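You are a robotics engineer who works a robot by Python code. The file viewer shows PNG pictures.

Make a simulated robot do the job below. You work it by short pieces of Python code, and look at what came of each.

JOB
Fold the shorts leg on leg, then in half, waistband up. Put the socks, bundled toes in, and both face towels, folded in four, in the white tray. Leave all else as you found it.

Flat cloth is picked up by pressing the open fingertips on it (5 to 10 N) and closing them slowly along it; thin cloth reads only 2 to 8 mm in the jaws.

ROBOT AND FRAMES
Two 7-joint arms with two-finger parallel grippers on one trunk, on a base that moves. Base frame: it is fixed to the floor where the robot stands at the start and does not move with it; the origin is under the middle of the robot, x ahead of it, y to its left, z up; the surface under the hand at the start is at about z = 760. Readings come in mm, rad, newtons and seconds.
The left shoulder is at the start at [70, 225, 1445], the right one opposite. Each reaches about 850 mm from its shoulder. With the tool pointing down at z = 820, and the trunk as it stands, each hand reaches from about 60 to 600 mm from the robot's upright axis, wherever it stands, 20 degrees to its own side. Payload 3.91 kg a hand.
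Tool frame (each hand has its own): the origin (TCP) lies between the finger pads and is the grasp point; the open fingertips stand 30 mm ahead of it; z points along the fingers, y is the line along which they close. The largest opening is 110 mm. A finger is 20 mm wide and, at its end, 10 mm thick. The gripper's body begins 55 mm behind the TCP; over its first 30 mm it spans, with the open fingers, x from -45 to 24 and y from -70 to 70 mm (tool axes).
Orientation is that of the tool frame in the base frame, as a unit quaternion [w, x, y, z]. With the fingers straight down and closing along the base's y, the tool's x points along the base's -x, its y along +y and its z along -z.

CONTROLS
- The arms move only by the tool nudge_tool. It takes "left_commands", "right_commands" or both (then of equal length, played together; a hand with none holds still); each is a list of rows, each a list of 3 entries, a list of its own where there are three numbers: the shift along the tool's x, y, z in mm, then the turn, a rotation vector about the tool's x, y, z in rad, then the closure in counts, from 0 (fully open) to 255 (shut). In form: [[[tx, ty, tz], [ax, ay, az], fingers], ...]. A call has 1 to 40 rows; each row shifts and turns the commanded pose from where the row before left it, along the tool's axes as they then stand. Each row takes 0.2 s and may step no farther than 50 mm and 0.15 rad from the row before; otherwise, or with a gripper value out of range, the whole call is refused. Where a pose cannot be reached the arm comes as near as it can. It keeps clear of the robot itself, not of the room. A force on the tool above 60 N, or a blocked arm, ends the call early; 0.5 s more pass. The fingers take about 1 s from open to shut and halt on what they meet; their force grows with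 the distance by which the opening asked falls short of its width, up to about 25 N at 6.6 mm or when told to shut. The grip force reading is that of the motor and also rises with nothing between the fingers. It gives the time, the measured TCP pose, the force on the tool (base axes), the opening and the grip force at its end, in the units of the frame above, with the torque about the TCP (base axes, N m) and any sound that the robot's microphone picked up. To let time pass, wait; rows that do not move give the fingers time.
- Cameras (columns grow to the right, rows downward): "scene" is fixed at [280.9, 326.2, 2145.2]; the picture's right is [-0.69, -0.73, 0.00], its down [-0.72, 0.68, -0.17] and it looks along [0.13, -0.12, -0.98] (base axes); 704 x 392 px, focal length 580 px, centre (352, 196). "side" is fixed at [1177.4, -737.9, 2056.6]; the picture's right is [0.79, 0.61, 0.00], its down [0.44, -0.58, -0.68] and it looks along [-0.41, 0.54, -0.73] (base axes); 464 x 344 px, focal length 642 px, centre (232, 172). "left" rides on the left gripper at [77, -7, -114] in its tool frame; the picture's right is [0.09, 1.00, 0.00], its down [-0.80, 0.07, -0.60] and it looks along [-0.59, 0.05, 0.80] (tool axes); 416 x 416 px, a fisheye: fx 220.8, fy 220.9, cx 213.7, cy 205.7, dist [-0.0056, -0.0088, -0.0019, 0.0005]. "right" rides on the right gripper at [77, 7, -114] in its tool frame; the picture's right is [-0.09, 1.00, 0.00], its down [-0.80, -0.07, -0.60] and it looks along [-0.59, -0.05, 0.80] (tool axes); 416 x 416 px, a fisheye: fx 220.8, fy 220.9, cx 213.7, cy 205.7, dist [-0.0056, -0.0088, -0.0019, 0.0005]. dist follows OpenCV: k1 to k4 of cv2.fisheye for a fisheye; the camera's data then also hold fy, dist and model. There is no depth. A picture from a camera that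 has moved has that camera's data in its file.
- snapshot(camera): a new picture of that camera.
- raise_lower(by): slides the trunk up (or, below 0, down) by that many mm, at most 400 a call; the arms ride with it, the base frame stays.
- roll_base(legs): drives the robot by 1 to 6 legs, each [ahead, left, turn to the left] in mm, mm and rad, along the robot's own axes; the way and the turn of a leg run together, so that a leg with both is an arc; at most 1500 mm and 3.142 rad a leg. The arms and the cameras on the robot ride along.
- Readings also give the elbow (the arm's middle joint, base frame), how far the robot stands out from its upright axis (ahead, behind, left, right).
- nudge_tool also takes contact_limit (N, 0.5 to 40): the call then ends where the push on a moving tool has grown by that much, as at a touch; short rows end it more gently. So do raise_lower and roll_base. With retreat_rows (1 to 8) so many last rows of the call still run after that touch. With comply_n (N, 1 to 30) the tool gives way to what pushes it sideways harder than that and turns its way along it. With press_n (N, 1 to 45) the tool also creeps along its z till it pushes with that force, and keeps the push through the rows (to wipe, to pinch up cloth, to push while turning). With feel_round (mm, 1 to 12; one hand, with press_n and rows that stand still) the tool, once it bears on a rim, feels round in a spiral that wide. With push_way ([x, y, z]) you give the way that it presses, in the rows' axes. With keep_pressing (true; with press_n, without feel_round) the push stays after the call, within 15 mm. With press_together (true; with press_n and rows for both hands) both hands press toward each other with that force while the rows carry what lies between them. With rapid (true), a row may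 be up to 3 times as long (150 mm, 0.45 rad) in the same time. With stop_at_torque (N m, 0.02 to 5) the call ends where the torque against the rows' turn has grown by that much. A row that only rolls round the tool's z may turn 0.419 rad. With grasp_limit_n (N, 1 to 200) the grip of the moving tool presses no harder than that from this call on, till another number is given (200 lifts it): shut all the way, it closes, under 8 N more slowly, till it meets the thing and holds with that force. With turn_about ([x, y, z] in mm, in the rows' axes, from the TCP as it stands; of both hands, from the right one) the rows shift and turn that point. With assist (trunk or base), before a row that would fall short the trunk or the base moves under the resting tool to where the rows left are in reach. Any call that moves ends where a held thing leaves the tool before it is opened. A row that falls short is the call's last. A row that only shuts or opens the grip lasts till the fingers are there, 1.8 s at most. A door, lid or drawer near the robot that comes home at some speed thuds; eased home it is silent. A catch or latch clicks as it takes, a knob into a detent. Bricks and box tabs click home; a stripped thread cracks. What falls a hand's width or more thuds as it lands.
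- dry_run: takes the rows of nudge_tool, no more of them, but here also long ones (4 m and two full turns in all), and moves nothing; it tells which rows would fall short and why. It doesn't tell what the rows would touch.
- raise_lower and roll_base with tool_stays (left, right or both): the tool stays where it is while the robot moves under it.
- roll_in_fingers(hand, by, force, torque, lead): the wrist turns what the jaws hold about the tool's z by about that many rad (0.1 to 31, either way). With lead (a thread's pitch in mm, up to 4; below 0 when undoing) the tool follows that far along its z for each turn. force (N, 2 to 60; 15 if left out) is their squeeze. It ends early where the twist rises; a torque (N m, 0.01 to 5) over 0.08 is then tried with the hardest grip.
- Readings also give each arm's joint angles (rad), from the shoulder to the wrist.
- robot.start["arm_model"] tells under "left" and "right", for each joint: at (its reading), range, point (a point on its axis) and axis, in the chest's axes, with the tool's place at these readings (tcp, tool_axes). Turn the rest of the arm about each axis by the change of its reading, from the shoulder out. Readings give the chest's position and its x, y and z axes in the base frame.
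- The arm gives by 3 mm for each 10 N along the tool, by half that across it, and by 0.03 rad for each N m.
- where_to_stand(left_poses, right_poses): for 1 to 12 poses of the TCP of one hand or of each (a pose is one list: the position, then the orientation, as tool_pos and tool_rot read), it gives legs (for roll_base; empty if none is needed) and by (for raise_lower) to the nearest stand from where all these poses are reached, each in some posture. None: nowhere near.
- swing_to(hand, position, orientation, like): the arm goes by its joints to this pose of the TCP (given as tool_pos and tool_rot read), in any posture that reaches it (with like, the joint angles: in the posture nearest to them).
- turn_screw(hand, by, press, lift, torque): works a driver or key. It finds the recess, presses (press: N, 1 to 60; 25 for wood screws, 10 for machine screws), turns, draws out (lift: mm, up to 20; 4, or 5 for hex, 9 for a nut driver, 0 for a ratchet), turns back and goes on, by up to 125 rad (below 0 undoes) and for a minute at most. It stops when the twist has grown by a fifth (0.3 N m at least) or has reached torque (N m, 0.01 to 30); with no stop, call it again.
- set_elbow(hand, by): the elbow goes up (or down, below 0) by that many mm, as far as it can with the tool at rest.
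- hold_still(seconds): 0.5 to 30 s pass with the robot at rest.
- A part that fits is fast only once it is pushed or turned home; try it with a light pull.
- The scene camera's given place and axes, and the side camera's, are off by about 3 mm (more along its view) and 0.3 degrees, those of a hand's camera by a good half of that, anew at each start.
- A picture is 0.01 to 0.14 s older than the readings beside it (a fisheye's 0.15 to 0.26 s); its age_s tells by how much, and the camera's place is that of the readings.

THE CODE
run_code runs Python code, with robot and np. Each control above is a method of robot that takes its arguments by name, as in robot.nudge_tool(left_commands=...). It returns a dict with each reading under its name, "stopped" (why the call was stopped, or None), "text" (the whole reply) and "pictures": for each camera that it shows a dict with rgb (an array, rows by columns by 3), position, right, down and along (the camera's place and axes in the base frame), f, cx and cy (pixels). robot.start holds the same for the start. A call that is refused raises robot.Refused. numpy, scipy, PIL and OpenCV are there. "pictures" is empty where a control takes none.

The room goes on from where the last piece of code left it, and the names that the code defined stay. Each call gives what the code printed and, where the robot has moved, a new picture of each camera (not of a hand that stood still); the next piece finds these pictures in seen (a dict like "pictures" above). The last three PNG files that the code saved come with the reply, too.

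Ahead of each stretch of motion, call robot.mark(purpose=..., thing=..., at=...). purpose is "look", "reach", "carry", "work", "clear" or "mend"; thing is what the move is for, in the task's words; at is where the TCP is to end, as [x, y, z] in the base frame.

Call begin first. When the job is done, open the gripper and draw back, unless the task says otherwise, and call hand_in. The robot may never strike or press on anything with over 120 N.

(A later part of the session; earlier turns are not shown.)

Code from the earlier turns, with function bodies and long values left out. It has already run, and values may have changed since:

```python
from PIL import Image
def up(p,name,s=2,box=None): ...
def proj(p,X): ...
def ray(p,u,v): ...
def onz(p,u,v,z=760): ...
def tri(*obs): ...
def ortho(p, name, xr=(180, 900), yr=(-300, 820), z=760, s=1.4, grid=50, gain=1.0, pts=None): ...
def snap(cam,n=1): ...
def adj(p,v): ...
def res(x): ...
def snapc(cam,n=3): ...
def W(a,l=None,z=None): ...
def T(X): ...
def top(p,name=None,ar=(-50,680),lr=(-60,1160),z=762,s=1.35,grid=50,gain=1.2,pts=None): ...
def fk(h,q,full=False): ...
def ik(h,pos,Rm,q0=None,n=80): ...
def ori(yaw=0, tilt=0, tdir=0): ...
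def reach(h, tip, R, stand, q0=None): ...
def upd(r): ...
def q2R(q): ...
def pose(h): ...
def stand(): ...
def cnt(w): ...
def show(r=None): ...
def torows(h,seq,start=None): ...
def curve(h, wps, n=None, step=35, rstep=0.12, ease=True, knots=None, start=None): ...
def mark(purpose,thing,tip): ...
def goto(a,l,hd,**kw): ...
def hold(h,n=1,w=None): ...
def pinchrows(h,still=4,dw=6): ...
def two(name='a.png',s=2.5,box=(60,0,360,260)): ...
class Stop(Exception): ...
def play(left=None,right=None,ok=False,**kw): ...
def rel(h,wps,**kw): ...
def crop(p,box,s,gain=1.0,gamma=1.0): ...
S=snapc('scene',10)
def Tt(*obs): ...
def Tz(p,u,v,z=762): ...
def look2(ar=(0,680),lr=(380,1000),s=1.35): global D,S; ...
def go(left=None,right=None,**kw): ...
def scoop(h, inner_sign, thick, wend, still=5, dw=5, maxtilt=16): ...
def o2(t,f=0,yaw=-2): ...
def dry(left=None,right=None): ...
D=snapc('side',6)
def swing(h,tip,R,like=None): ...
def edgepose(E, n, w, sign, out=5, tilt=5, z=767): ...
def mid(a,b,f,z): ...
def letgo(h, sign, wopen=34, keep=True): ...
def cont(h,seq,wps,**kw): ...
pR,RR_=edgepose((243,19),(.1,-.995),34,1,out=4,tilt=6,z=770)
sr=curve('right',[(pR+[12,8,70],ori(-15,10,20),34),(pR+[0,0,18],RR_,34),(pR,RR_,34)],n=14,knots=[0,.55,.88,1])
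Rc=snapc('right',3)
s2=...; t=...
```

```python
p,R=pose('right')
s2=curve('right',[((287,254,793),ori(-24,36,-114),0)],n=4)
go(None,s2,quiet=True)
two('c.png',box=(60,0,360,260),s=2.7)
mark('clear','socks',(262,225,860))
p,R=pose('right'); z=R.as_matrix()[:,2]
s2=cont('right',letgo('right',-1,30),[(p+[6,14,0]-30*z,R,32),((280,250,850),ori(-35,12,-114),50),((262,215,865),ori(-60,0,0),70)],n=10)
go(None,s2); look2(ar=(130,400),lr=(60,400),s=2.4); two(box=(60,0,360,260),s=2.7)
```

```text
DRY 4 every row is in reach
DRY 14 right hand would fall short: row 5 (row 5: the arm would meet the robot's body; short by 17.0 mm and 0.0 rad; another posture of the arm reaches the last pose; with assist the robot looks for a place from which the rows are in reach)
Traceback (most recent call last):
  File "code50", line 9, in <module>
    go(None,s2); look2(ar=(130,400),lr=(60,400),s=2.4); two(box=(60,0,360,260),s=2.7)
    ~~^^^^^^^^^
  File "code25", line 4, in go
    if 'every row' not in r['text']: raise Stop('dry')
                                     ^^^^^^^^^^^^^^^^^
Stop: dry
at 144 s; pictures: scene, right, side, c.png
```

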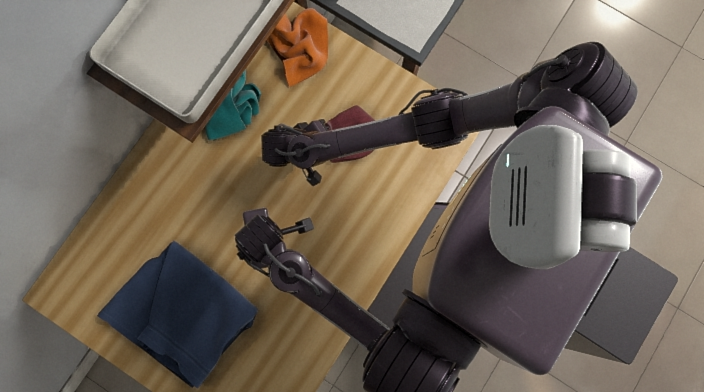

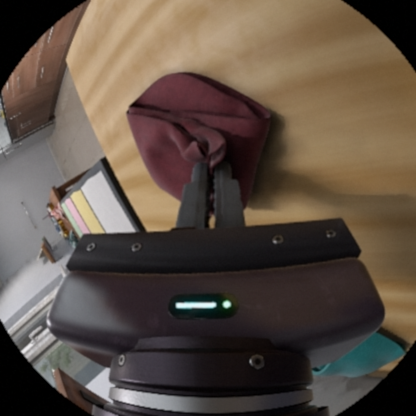

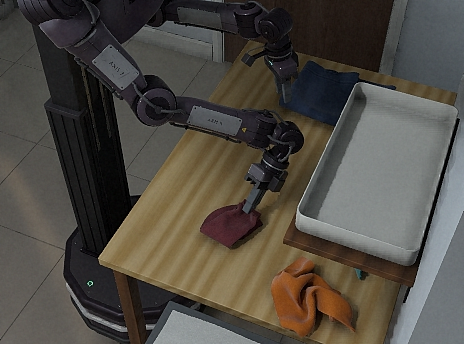

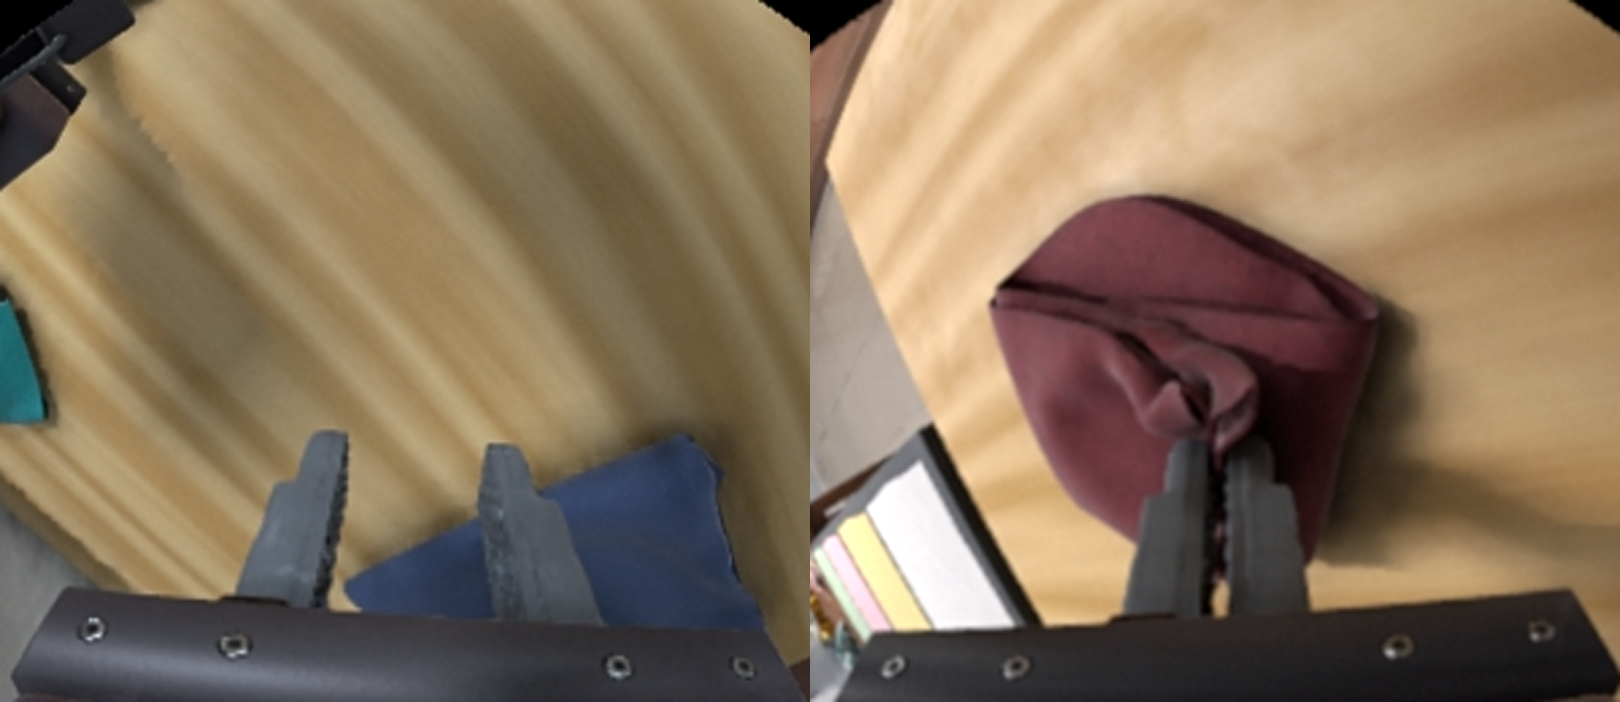

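```python
p,R=pose('right')
s2=cont('right',letgo('right',-1,30),[(p+[8,20,32],ori(-25,24,-114),32),((280,250,855),ori(-38,6,-114),50),((250,195,870),ori(-62,0,0),70)],n=10)
go(None,s2); look2(ar=(130,400),lr=(60,400),s=2.4); two(box=(60,0,360,260),s=2.7)
```

```text
DRY 14 every row is in reach
stopped: None ["right joints allow a turn about the tool's z of: [2.793, -1.571]", 'stops so far: 1']
left tip [268.  548.6 934.7] z [ 0.17 -0.   -0.99] x [-0.7  -0.71 -0.12] w 36.0 gf 0.1 F [-0.6  1.7 -1. ] elb [-125.  586. 1093.] q [-0.23  0.02 -0.06  2.02 -0.16 -1.62  1.01]
right tip [249.6 193.7 869.9] z [-0.    0.01 -1.  ] x [-0.47  0.88  0.01] w 70.0 gf 0.1 F [ 1.3 -0.6 -0.9] elb [-108.  129. 1090.] q [-0.16  0.02 -0.17  1.79 -0.06 -1.63  1.31]
stand [-147.6  353.5   -0.4 1389.6] t 148.2
at 148 s; pictures: scene, right, side, b.png, a.png
```

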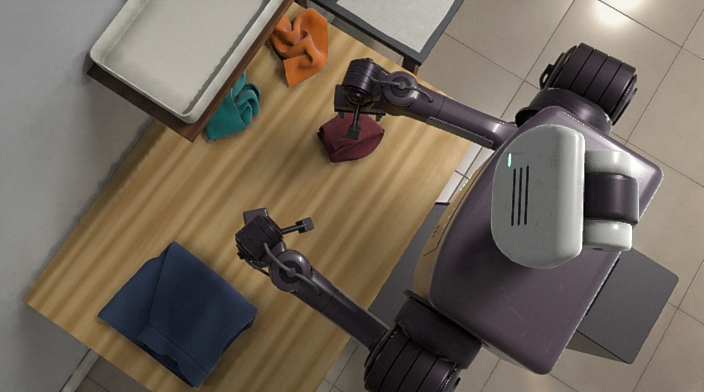

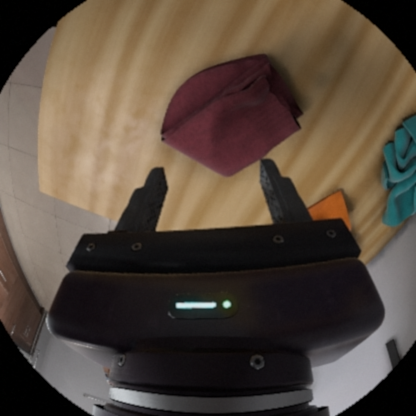

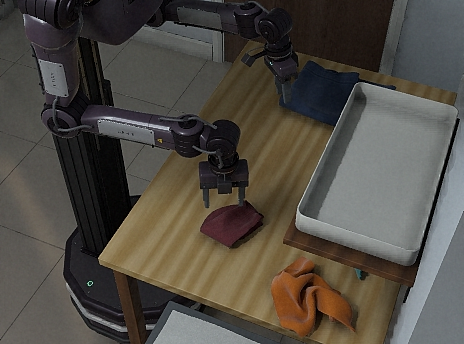

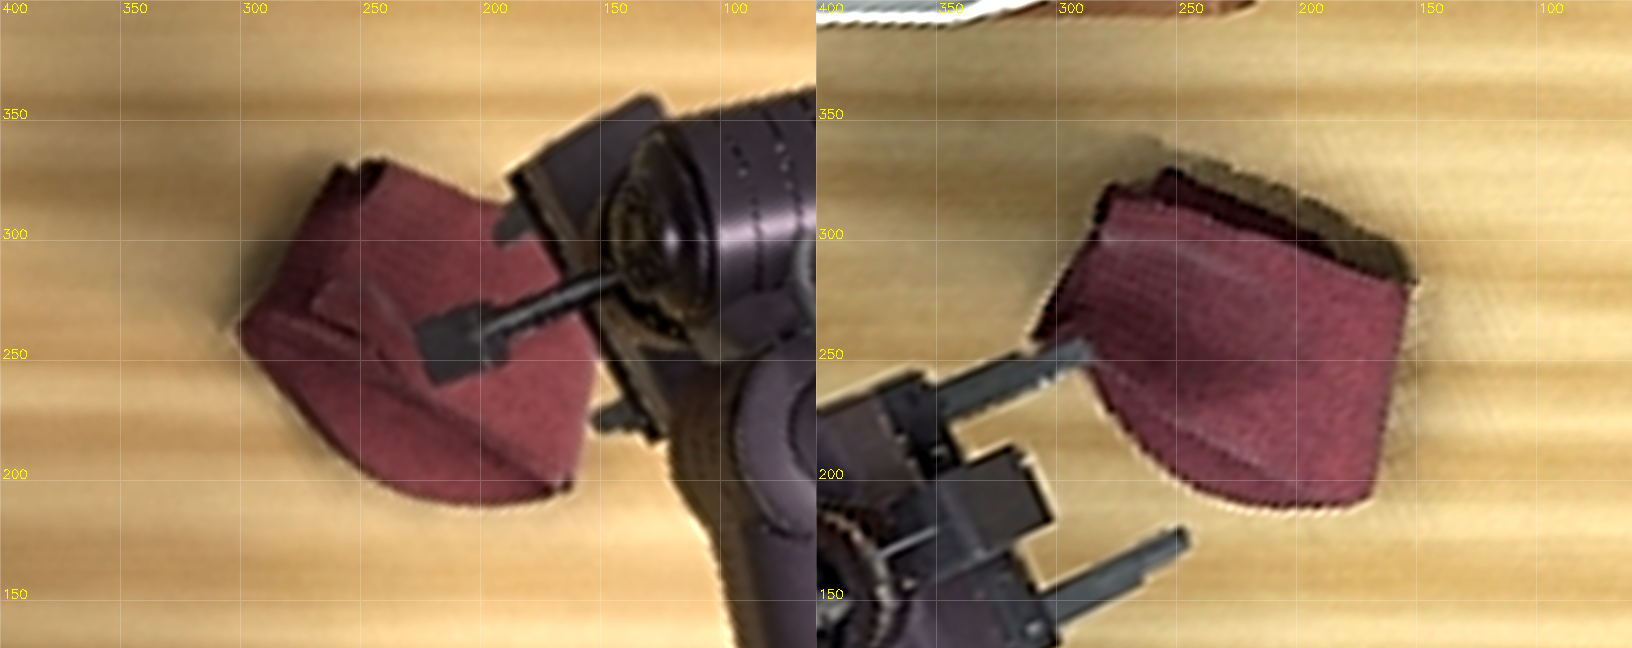

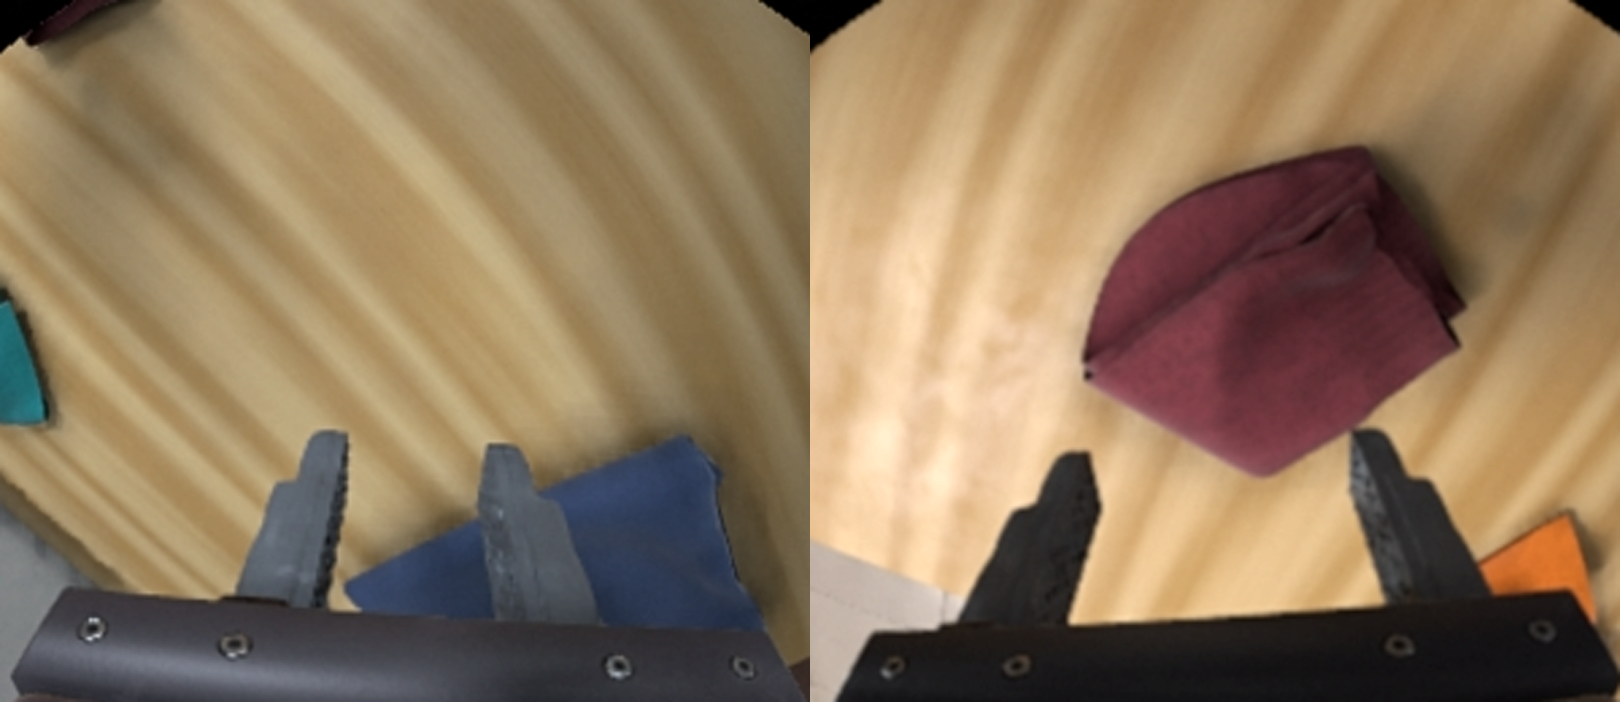

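```python
Image.fromarray(np.hstack([top(S,None,ar=(400,760),lr=(-40,500),z=1130,s=1.55),top(D,None,ar=(400,760),lr=(-40,500),z=1130,s=1.55)])).save('c.png')
Rc=snapc('right',3); top(Rc,'b.png',ar=(170,360),lr=(130,320),z=770,s=4,grid=20,gain=1.5)
```

```text
at 148 s; pictures: c.png, b.png
```

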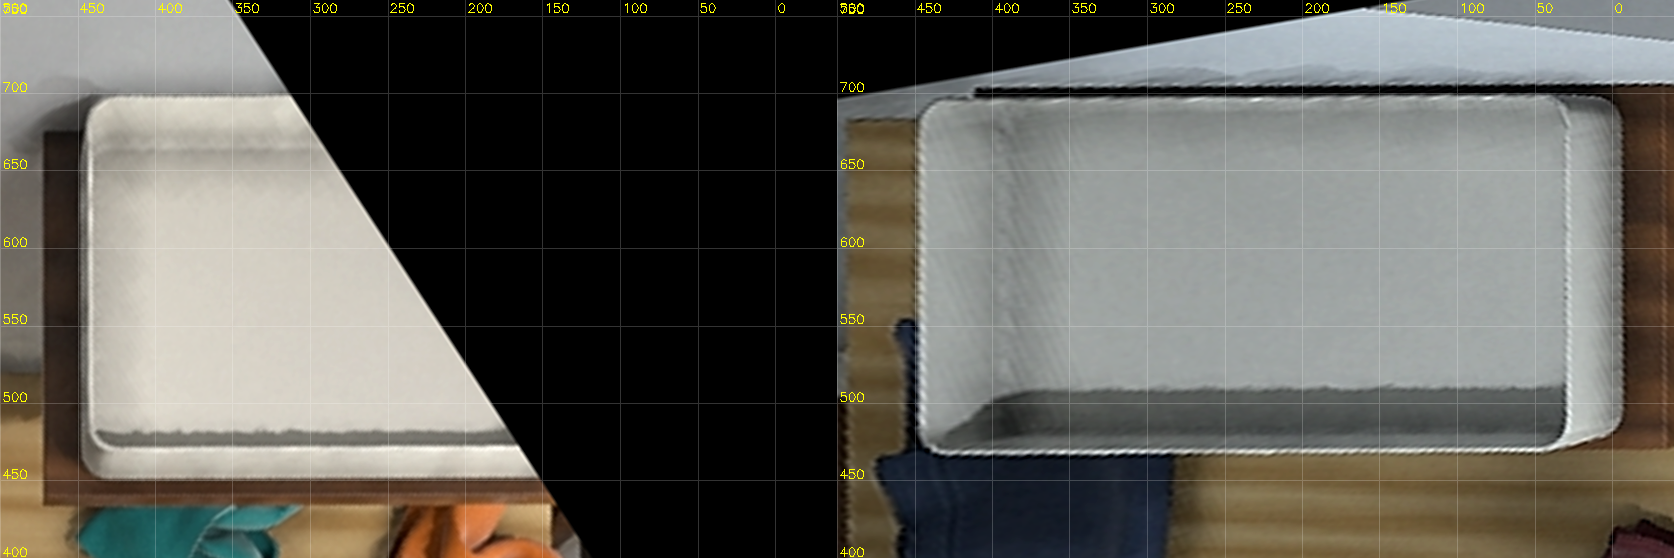

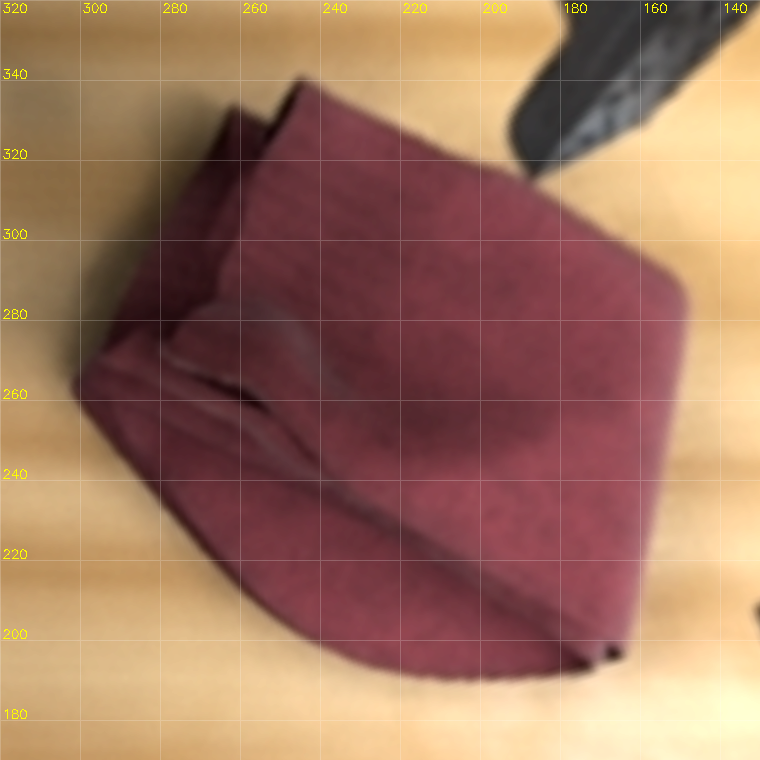

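```python
mark('reach','socks',(276,246,768))
pR,RR_=edgepose((296,280),(.55,.835),54,-1,out=6,tilt=9,z=778)
sr=curve('right',[(pR+[-2,-3,42],RR_,54),(pR,RR_,54)],n=8)
go(None,sr,quiet=True); two('b.png',box=(110,40,310,240),s=4)
s2=scoop('right',-1,8,14,still=4,dw=6,maxtilt=16); print(dry(None,s2))
play(None,s2,press_n=6); two(box=(110,40,310,240),s=4)
D=snapc('side',6);Image.fromarray(crop(D,(180,170,290,260),10,2)).save('c.png')
```

```text
DRY 8 every row is in reach
every row is in reach
stopped: None ["right joints allow a turn about the tool's z of: [2.094, -6.283]", 'stops so far: 1']
left tip [267.7 549.1 934.8] z [ 0.17 -0.   -0.98] x [-0.7  -0.71 -0.12] w 36.0 gf 0.1 F [ 0.1  1.9 -0.3] elb [-125.  586. 1093.] q [-0.23  0.02 -0.06  2.02 -0.16 -1.62  1.01]
right tip [273.  244.9 769.8] z [-0.15 -0.23 -0.96] x [-0.84  0.55 -0.  ] w 9.6 gf 25.1 F [ 0.3 -0.2  5.5] elb [   7.  134. 1102.] q [ 0.23  0.02 -0.54  1.1  -0.13 -1.54  1.21]
stand [-147.6  353.5   -0.4 1389.6] t 153.7
at 154 s; pictures: scene, right, side, b.png, a.png, c.png
```

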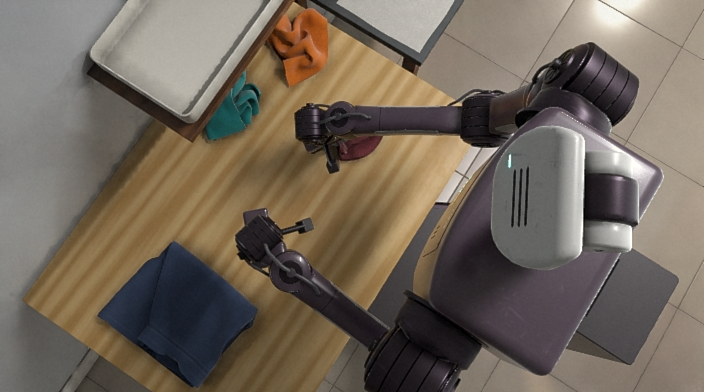

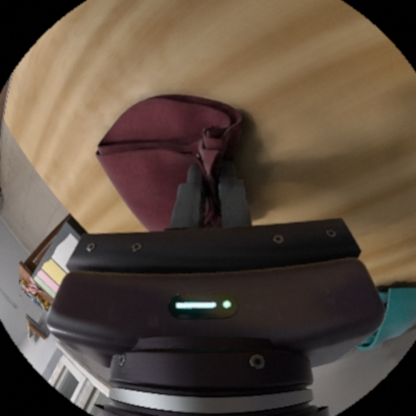

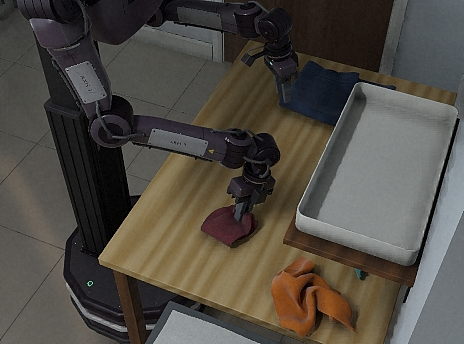

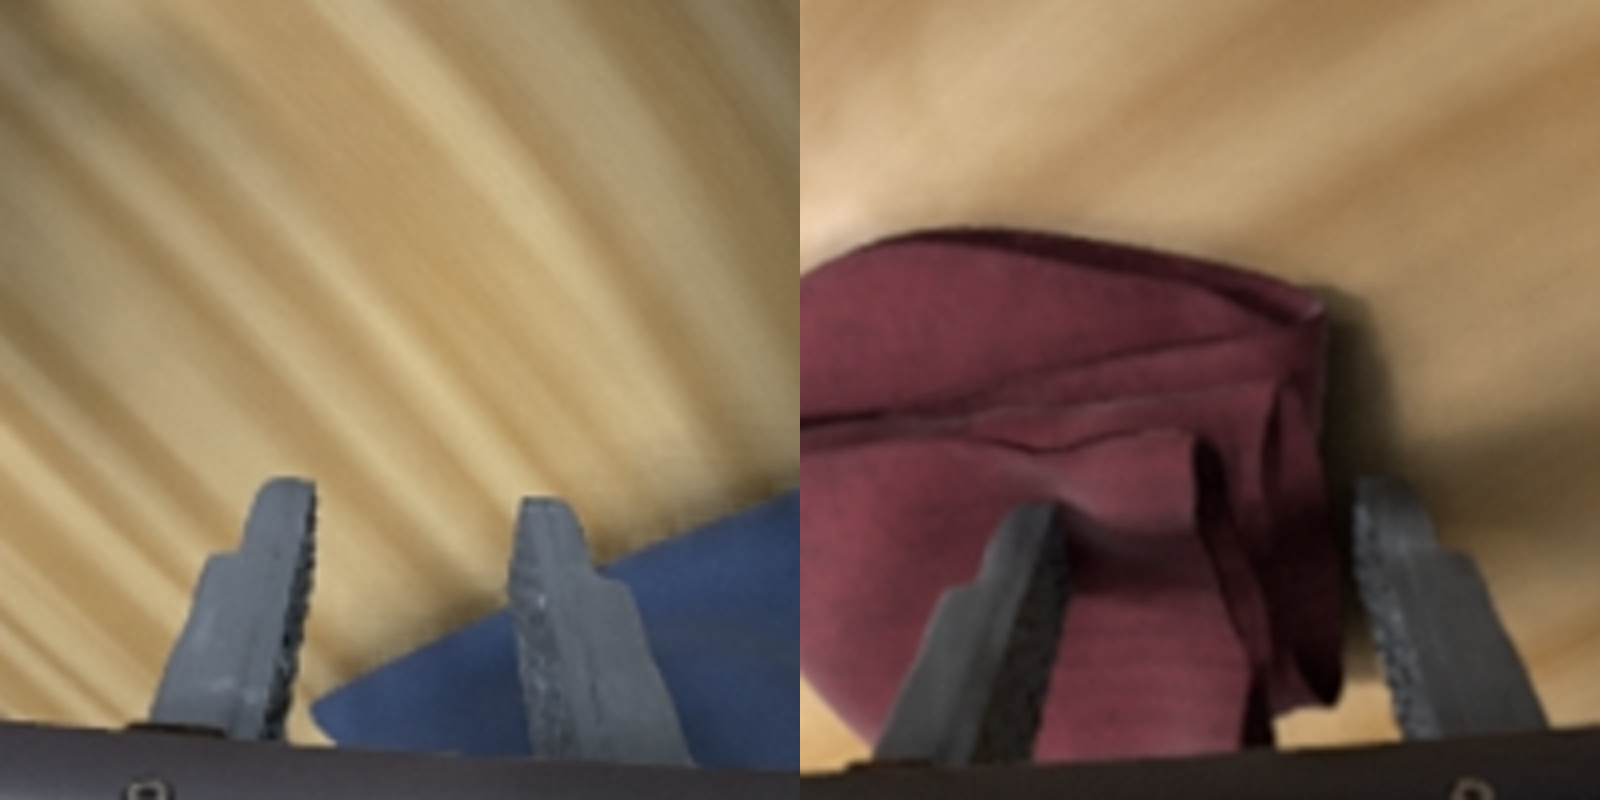

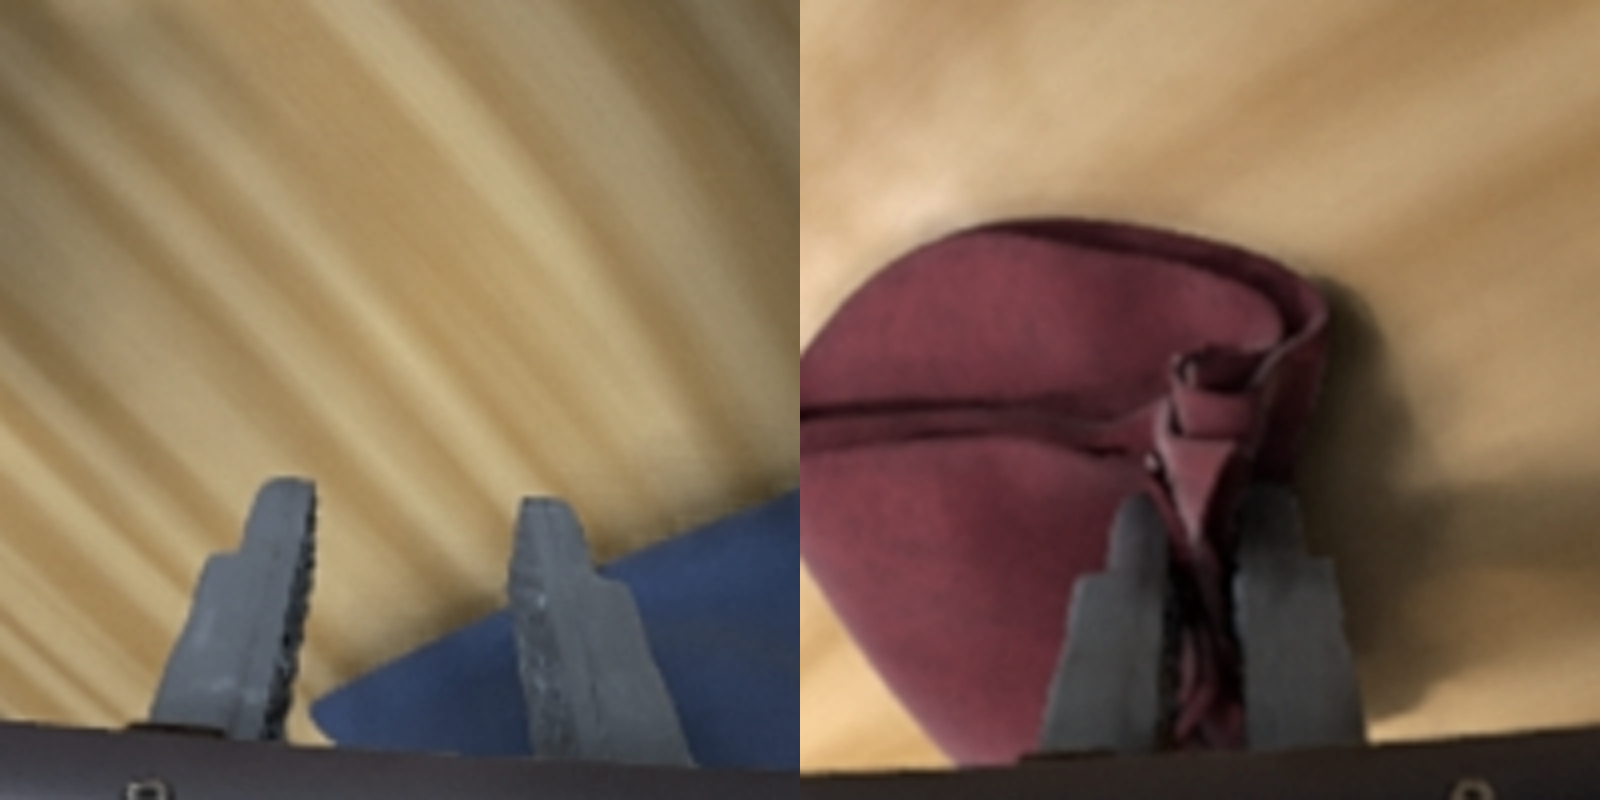

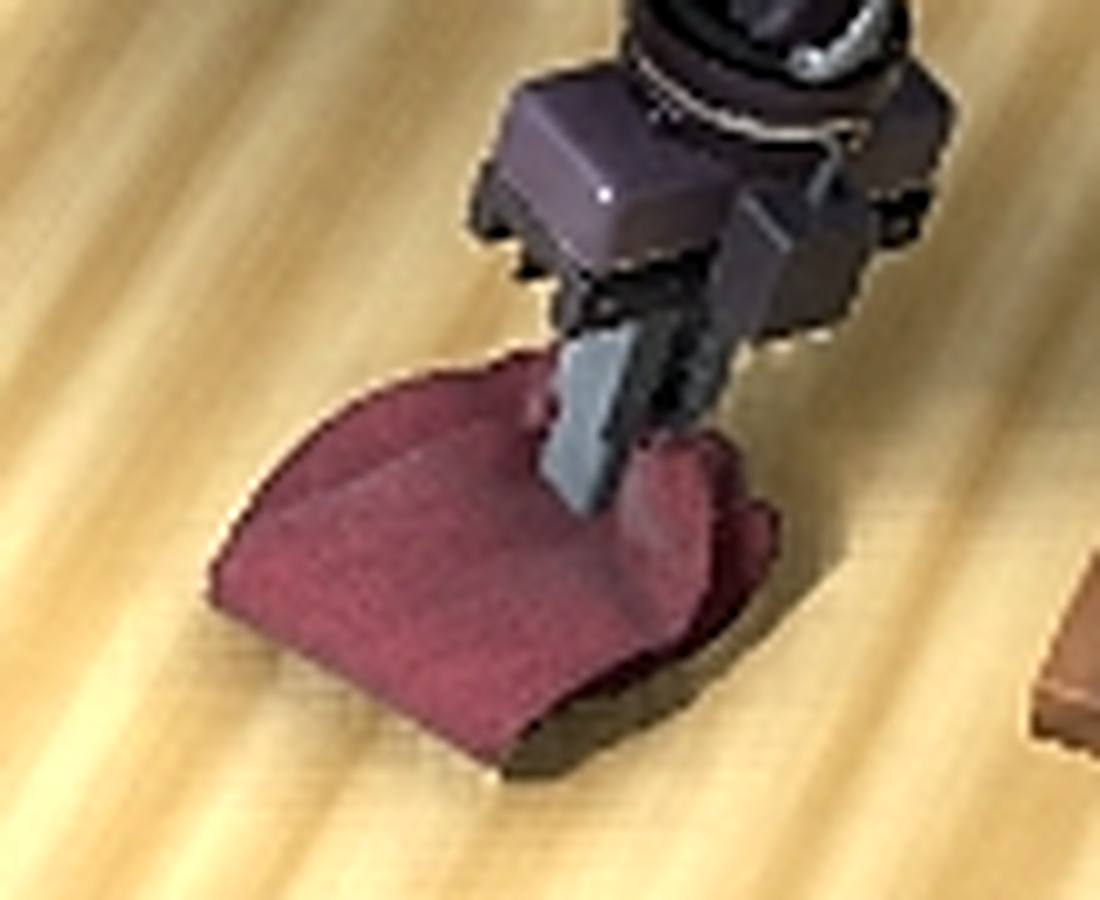

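```python
mark('carry','socks',(540,100,1095))
show(upd(robot.raise_lower(by=54)))
sr=curve('right',[((285,200,880),ori(-25,5,0),0),((315,150,960),ori(-5,18,0),0)],n=8)
go(None,sr); two(box=(0,0,416,260),s=2)
D=snapc('side',4);Image.fromarray(crop(D,(150,80,330,260),6,1.8)).save('c.png')
```

```text
stopped: None ['stops so far: 1']
left tip [268.2 549.3 988.5] z [ 0.17 -0.   -0.99] x [-0.7  -0.71 -0.12] w 36.0 gf 0.1 F [-0.1  0.4 -1.1] elb [-126.  586. 1147.] q [-0.23  0.02 -0.06  2.03 -0.16 -1.62  1.01]
right tip [273.2 245.  820.8] z [-0.15 -0.23 -0.96] x [-0.84  0.55 -0.  ] w 9.2 gf 23.4 F [-0.3  0.1 -0.3] elb [   6.  134. 1155.] q [ 0.23  0.02 -0.54  1.1  -0.12 -1.53  1.2 ]
stand [-147.5  353.5   -0.4 1443.3] t 155.0
DRY 8 every row is in reach
stopped: None ["right joints allow a turn about the tool's z of: [2.967, -5.236]", 'stops so far: 1']
left tip [267.8 548.2 989. ] z [ 0.17 -0.   -0.99] x [-0.7  -0.71 -0.12] w 36.0 gf 0.0 F [-0.2  0.3 -1. ] elb [-125.  586. 1147.] q [-0.23  0.02 -0.06  2.02 -0.16 -1.62  1.01]
right tip [314.3 150.1 960.8] z [ 0.31 -0.   -0.95] x [-0.95  0.09 -0.31] w 9.0 gf 23.9 F [ 0.3 -1.4 -1.3] elb [-102.   92. 1146.] q [-0.14  0.13 -0.03  1.86 -0.56 -1.37  0.73]
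stand [-147.6  353.5   -0.4 1443.4] t 157.9
at 158 s; pictures: scene, right, left, side, a.png, c.png
```

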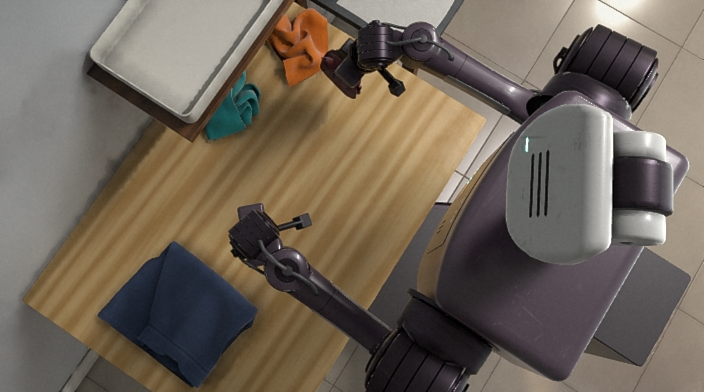

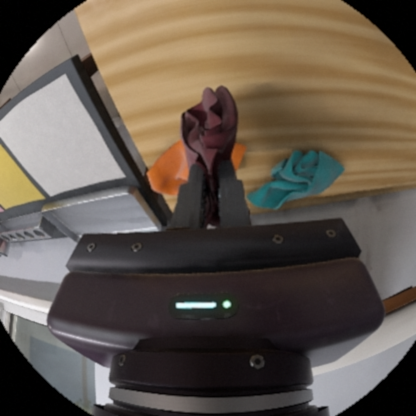

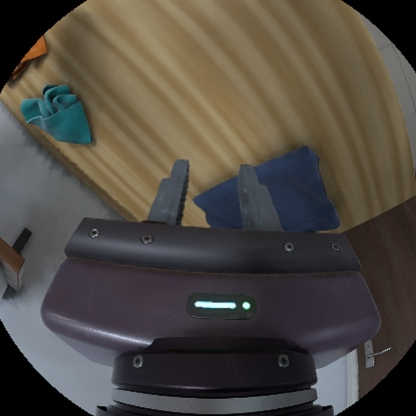

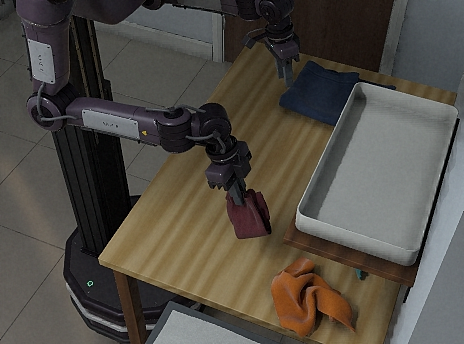

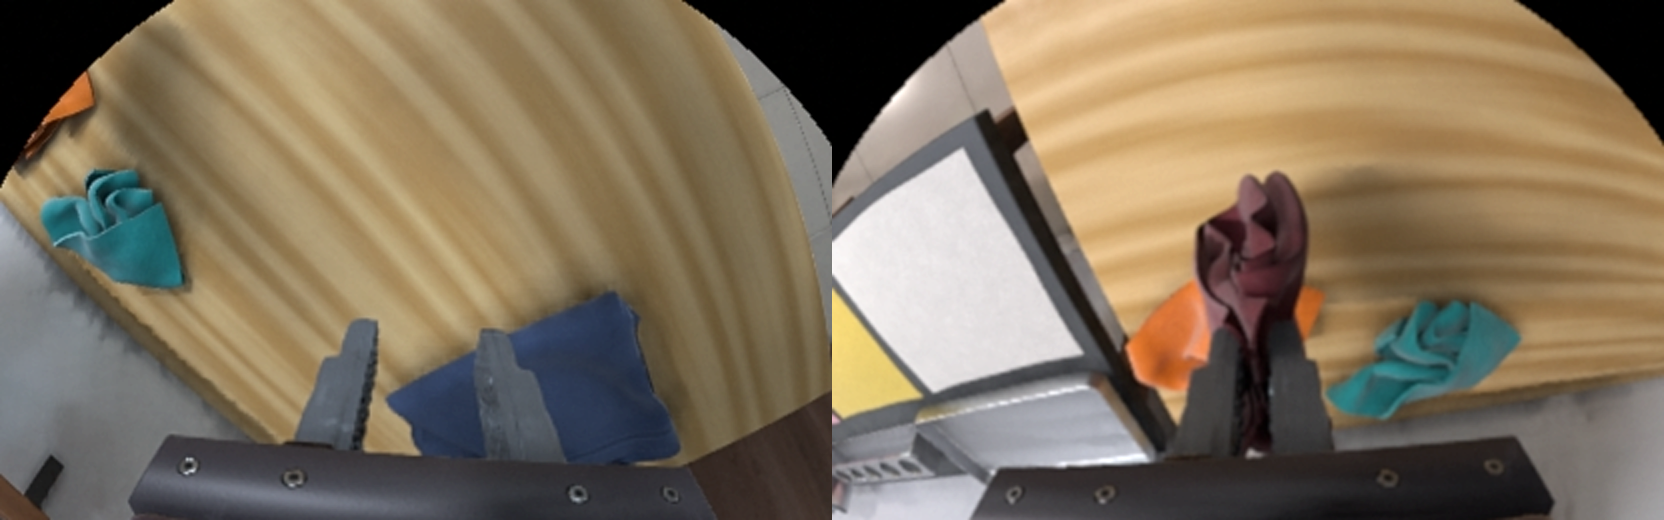

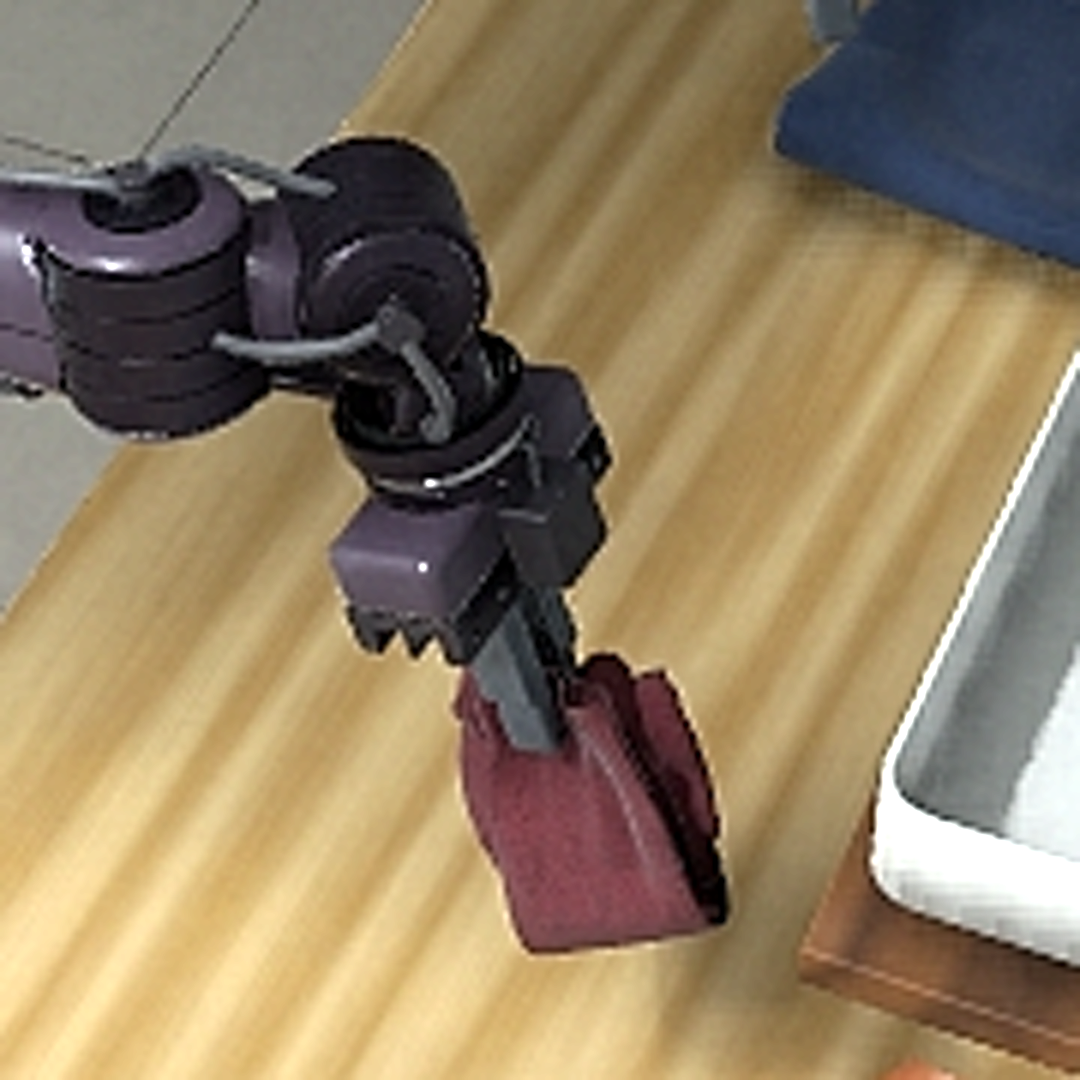

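```python
sr=curve('right',[((318,135,1070),ori(35,30,0),0),((338,122,1190),ori(72,40,0),0),((405,118,1255),ori(90,46,0),0),((520,118,1245),ori(90,44,0),0),((575,118,1205),ori(90,40,0),0)],n=24)
go(None,sr); two(box=(0,0,416,260),s=2)
D=snapc('side',4);Image.fromarray(crop(D,(250,60,464,290),4.5,1.4)).save('c.png')
```

```text
DRY 24 every row is in reach
stopped: None ["right joints allow a turn about the tool's z of: [2.793, -4.014]", 'stops so far: 1']
left tip [268.1 548.2 989. ] z [ 0.17 -0.   -0.99] x [-0.7  -0.71 -0.12] w 36.0 gf 0.1 F [ 1.  -0.1 -0.9] elb [-127.  586. 1147.] q [-0.24  0.02 -0.06  2.03 -0.16 -1.62  1.01]
right tip [ 574.   118.5 1205.8] z [ 0.65 -0.   -0.76] x [ 0. -1.  0.] w 8.8 gf 23.3 F [ 1.1 -0.8 -1.8] elb [ 110.  114. 1210.] q [ 0.61  0.05  0.04  1.5  -0.33 -1.4  -1.3 ]
stand [-147.5  353.5   -0.4 1443.2] t 164.8
at 165 s; pictures: scene, right, side, a.png, c.png
```

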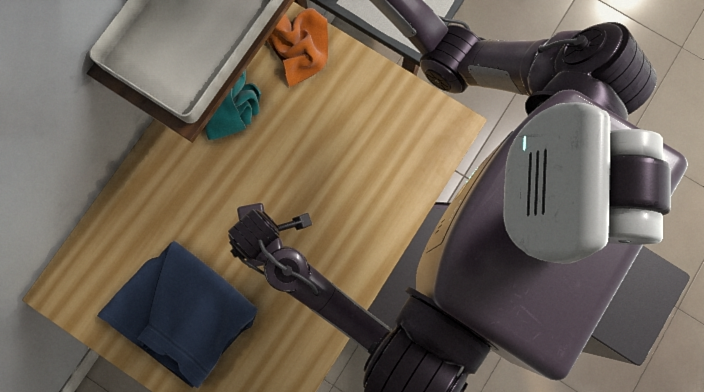

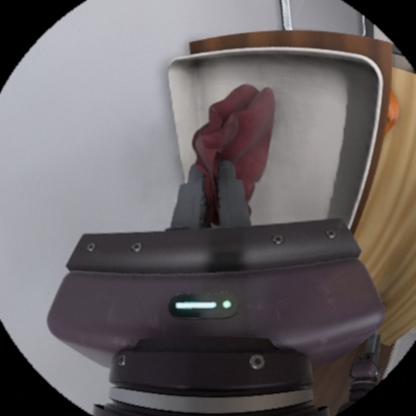

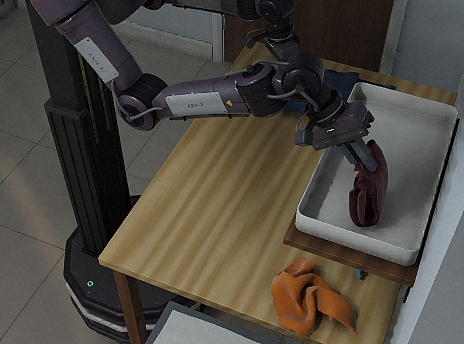

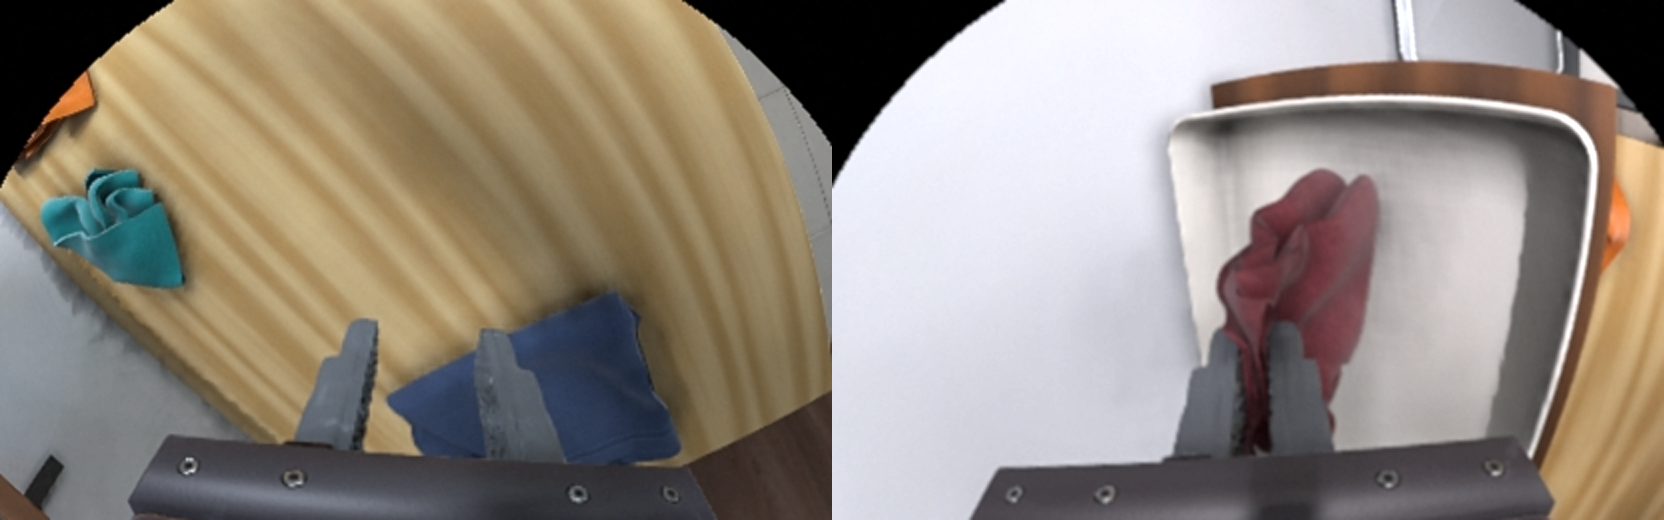

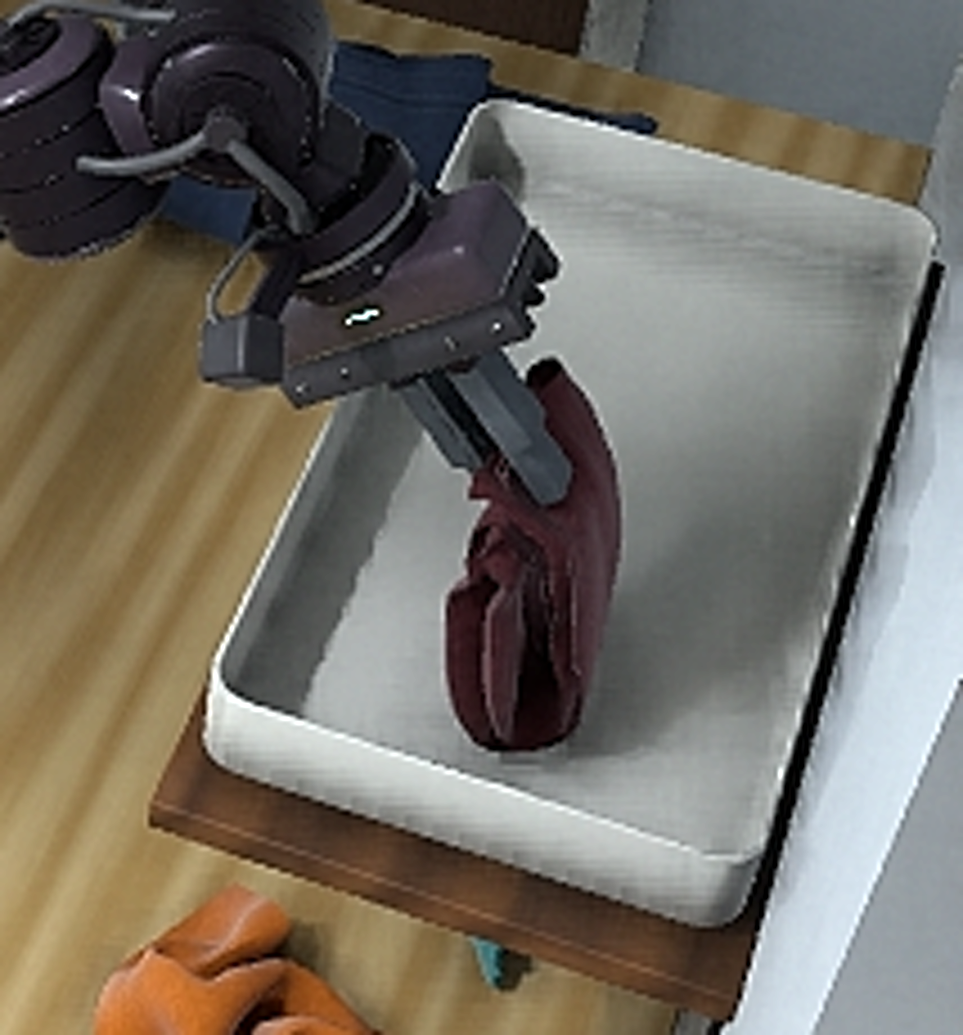

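```python
sr=curve('right',[((606,108,1185),ori(90,38,0),0),((598,107,1160),ori(90,36,0),0),((568,107,1122),ori(90,33,0),0),((548,107,1101),ori(90,30,0),0)],n=12)
go(None,sr,contact_limit=None) if False else go(None,sr)
two(box=(0,0,416,260),s=2)
D=snapc('side',4);Image.fromarray(crop(D,(270,130,450,290),6,1.4)).save('c.png')
```

```text
DRY 12 every row is in reach
stopped: None ["right joints allow a turn about the tool's z of: [2.618, -4.014]", 'stops so far: 1']
left tip [267.7 548.4 989. ] z [ 0.17 -0.   -0.99] x [-0.7  -0.71 -0.12] w 36.0 gf 0.1 F [ 0.1  0.7 -0.7] elb [-126.  586. 1147.] q [-0.23  0.02 -0.06  2.03 -0.16 -1.62  1.01]
right tip [ 547.7  107.4 1104.2] z [ 0.51  0.   -0.86] x [-0. -1. -0.] w 9.0 gf 23.5 F [ 3.3 -0.5  2.6] elb [  90.  110. 1196.] q [ 0.53  0.06  0.06  1.38 -0.36 -1.37 -1.28]
stand [-147.5  353.5   -0.4 1443.3] t 168.0
at 168 s; pictures: scene, right, side, a.png, c.png
```

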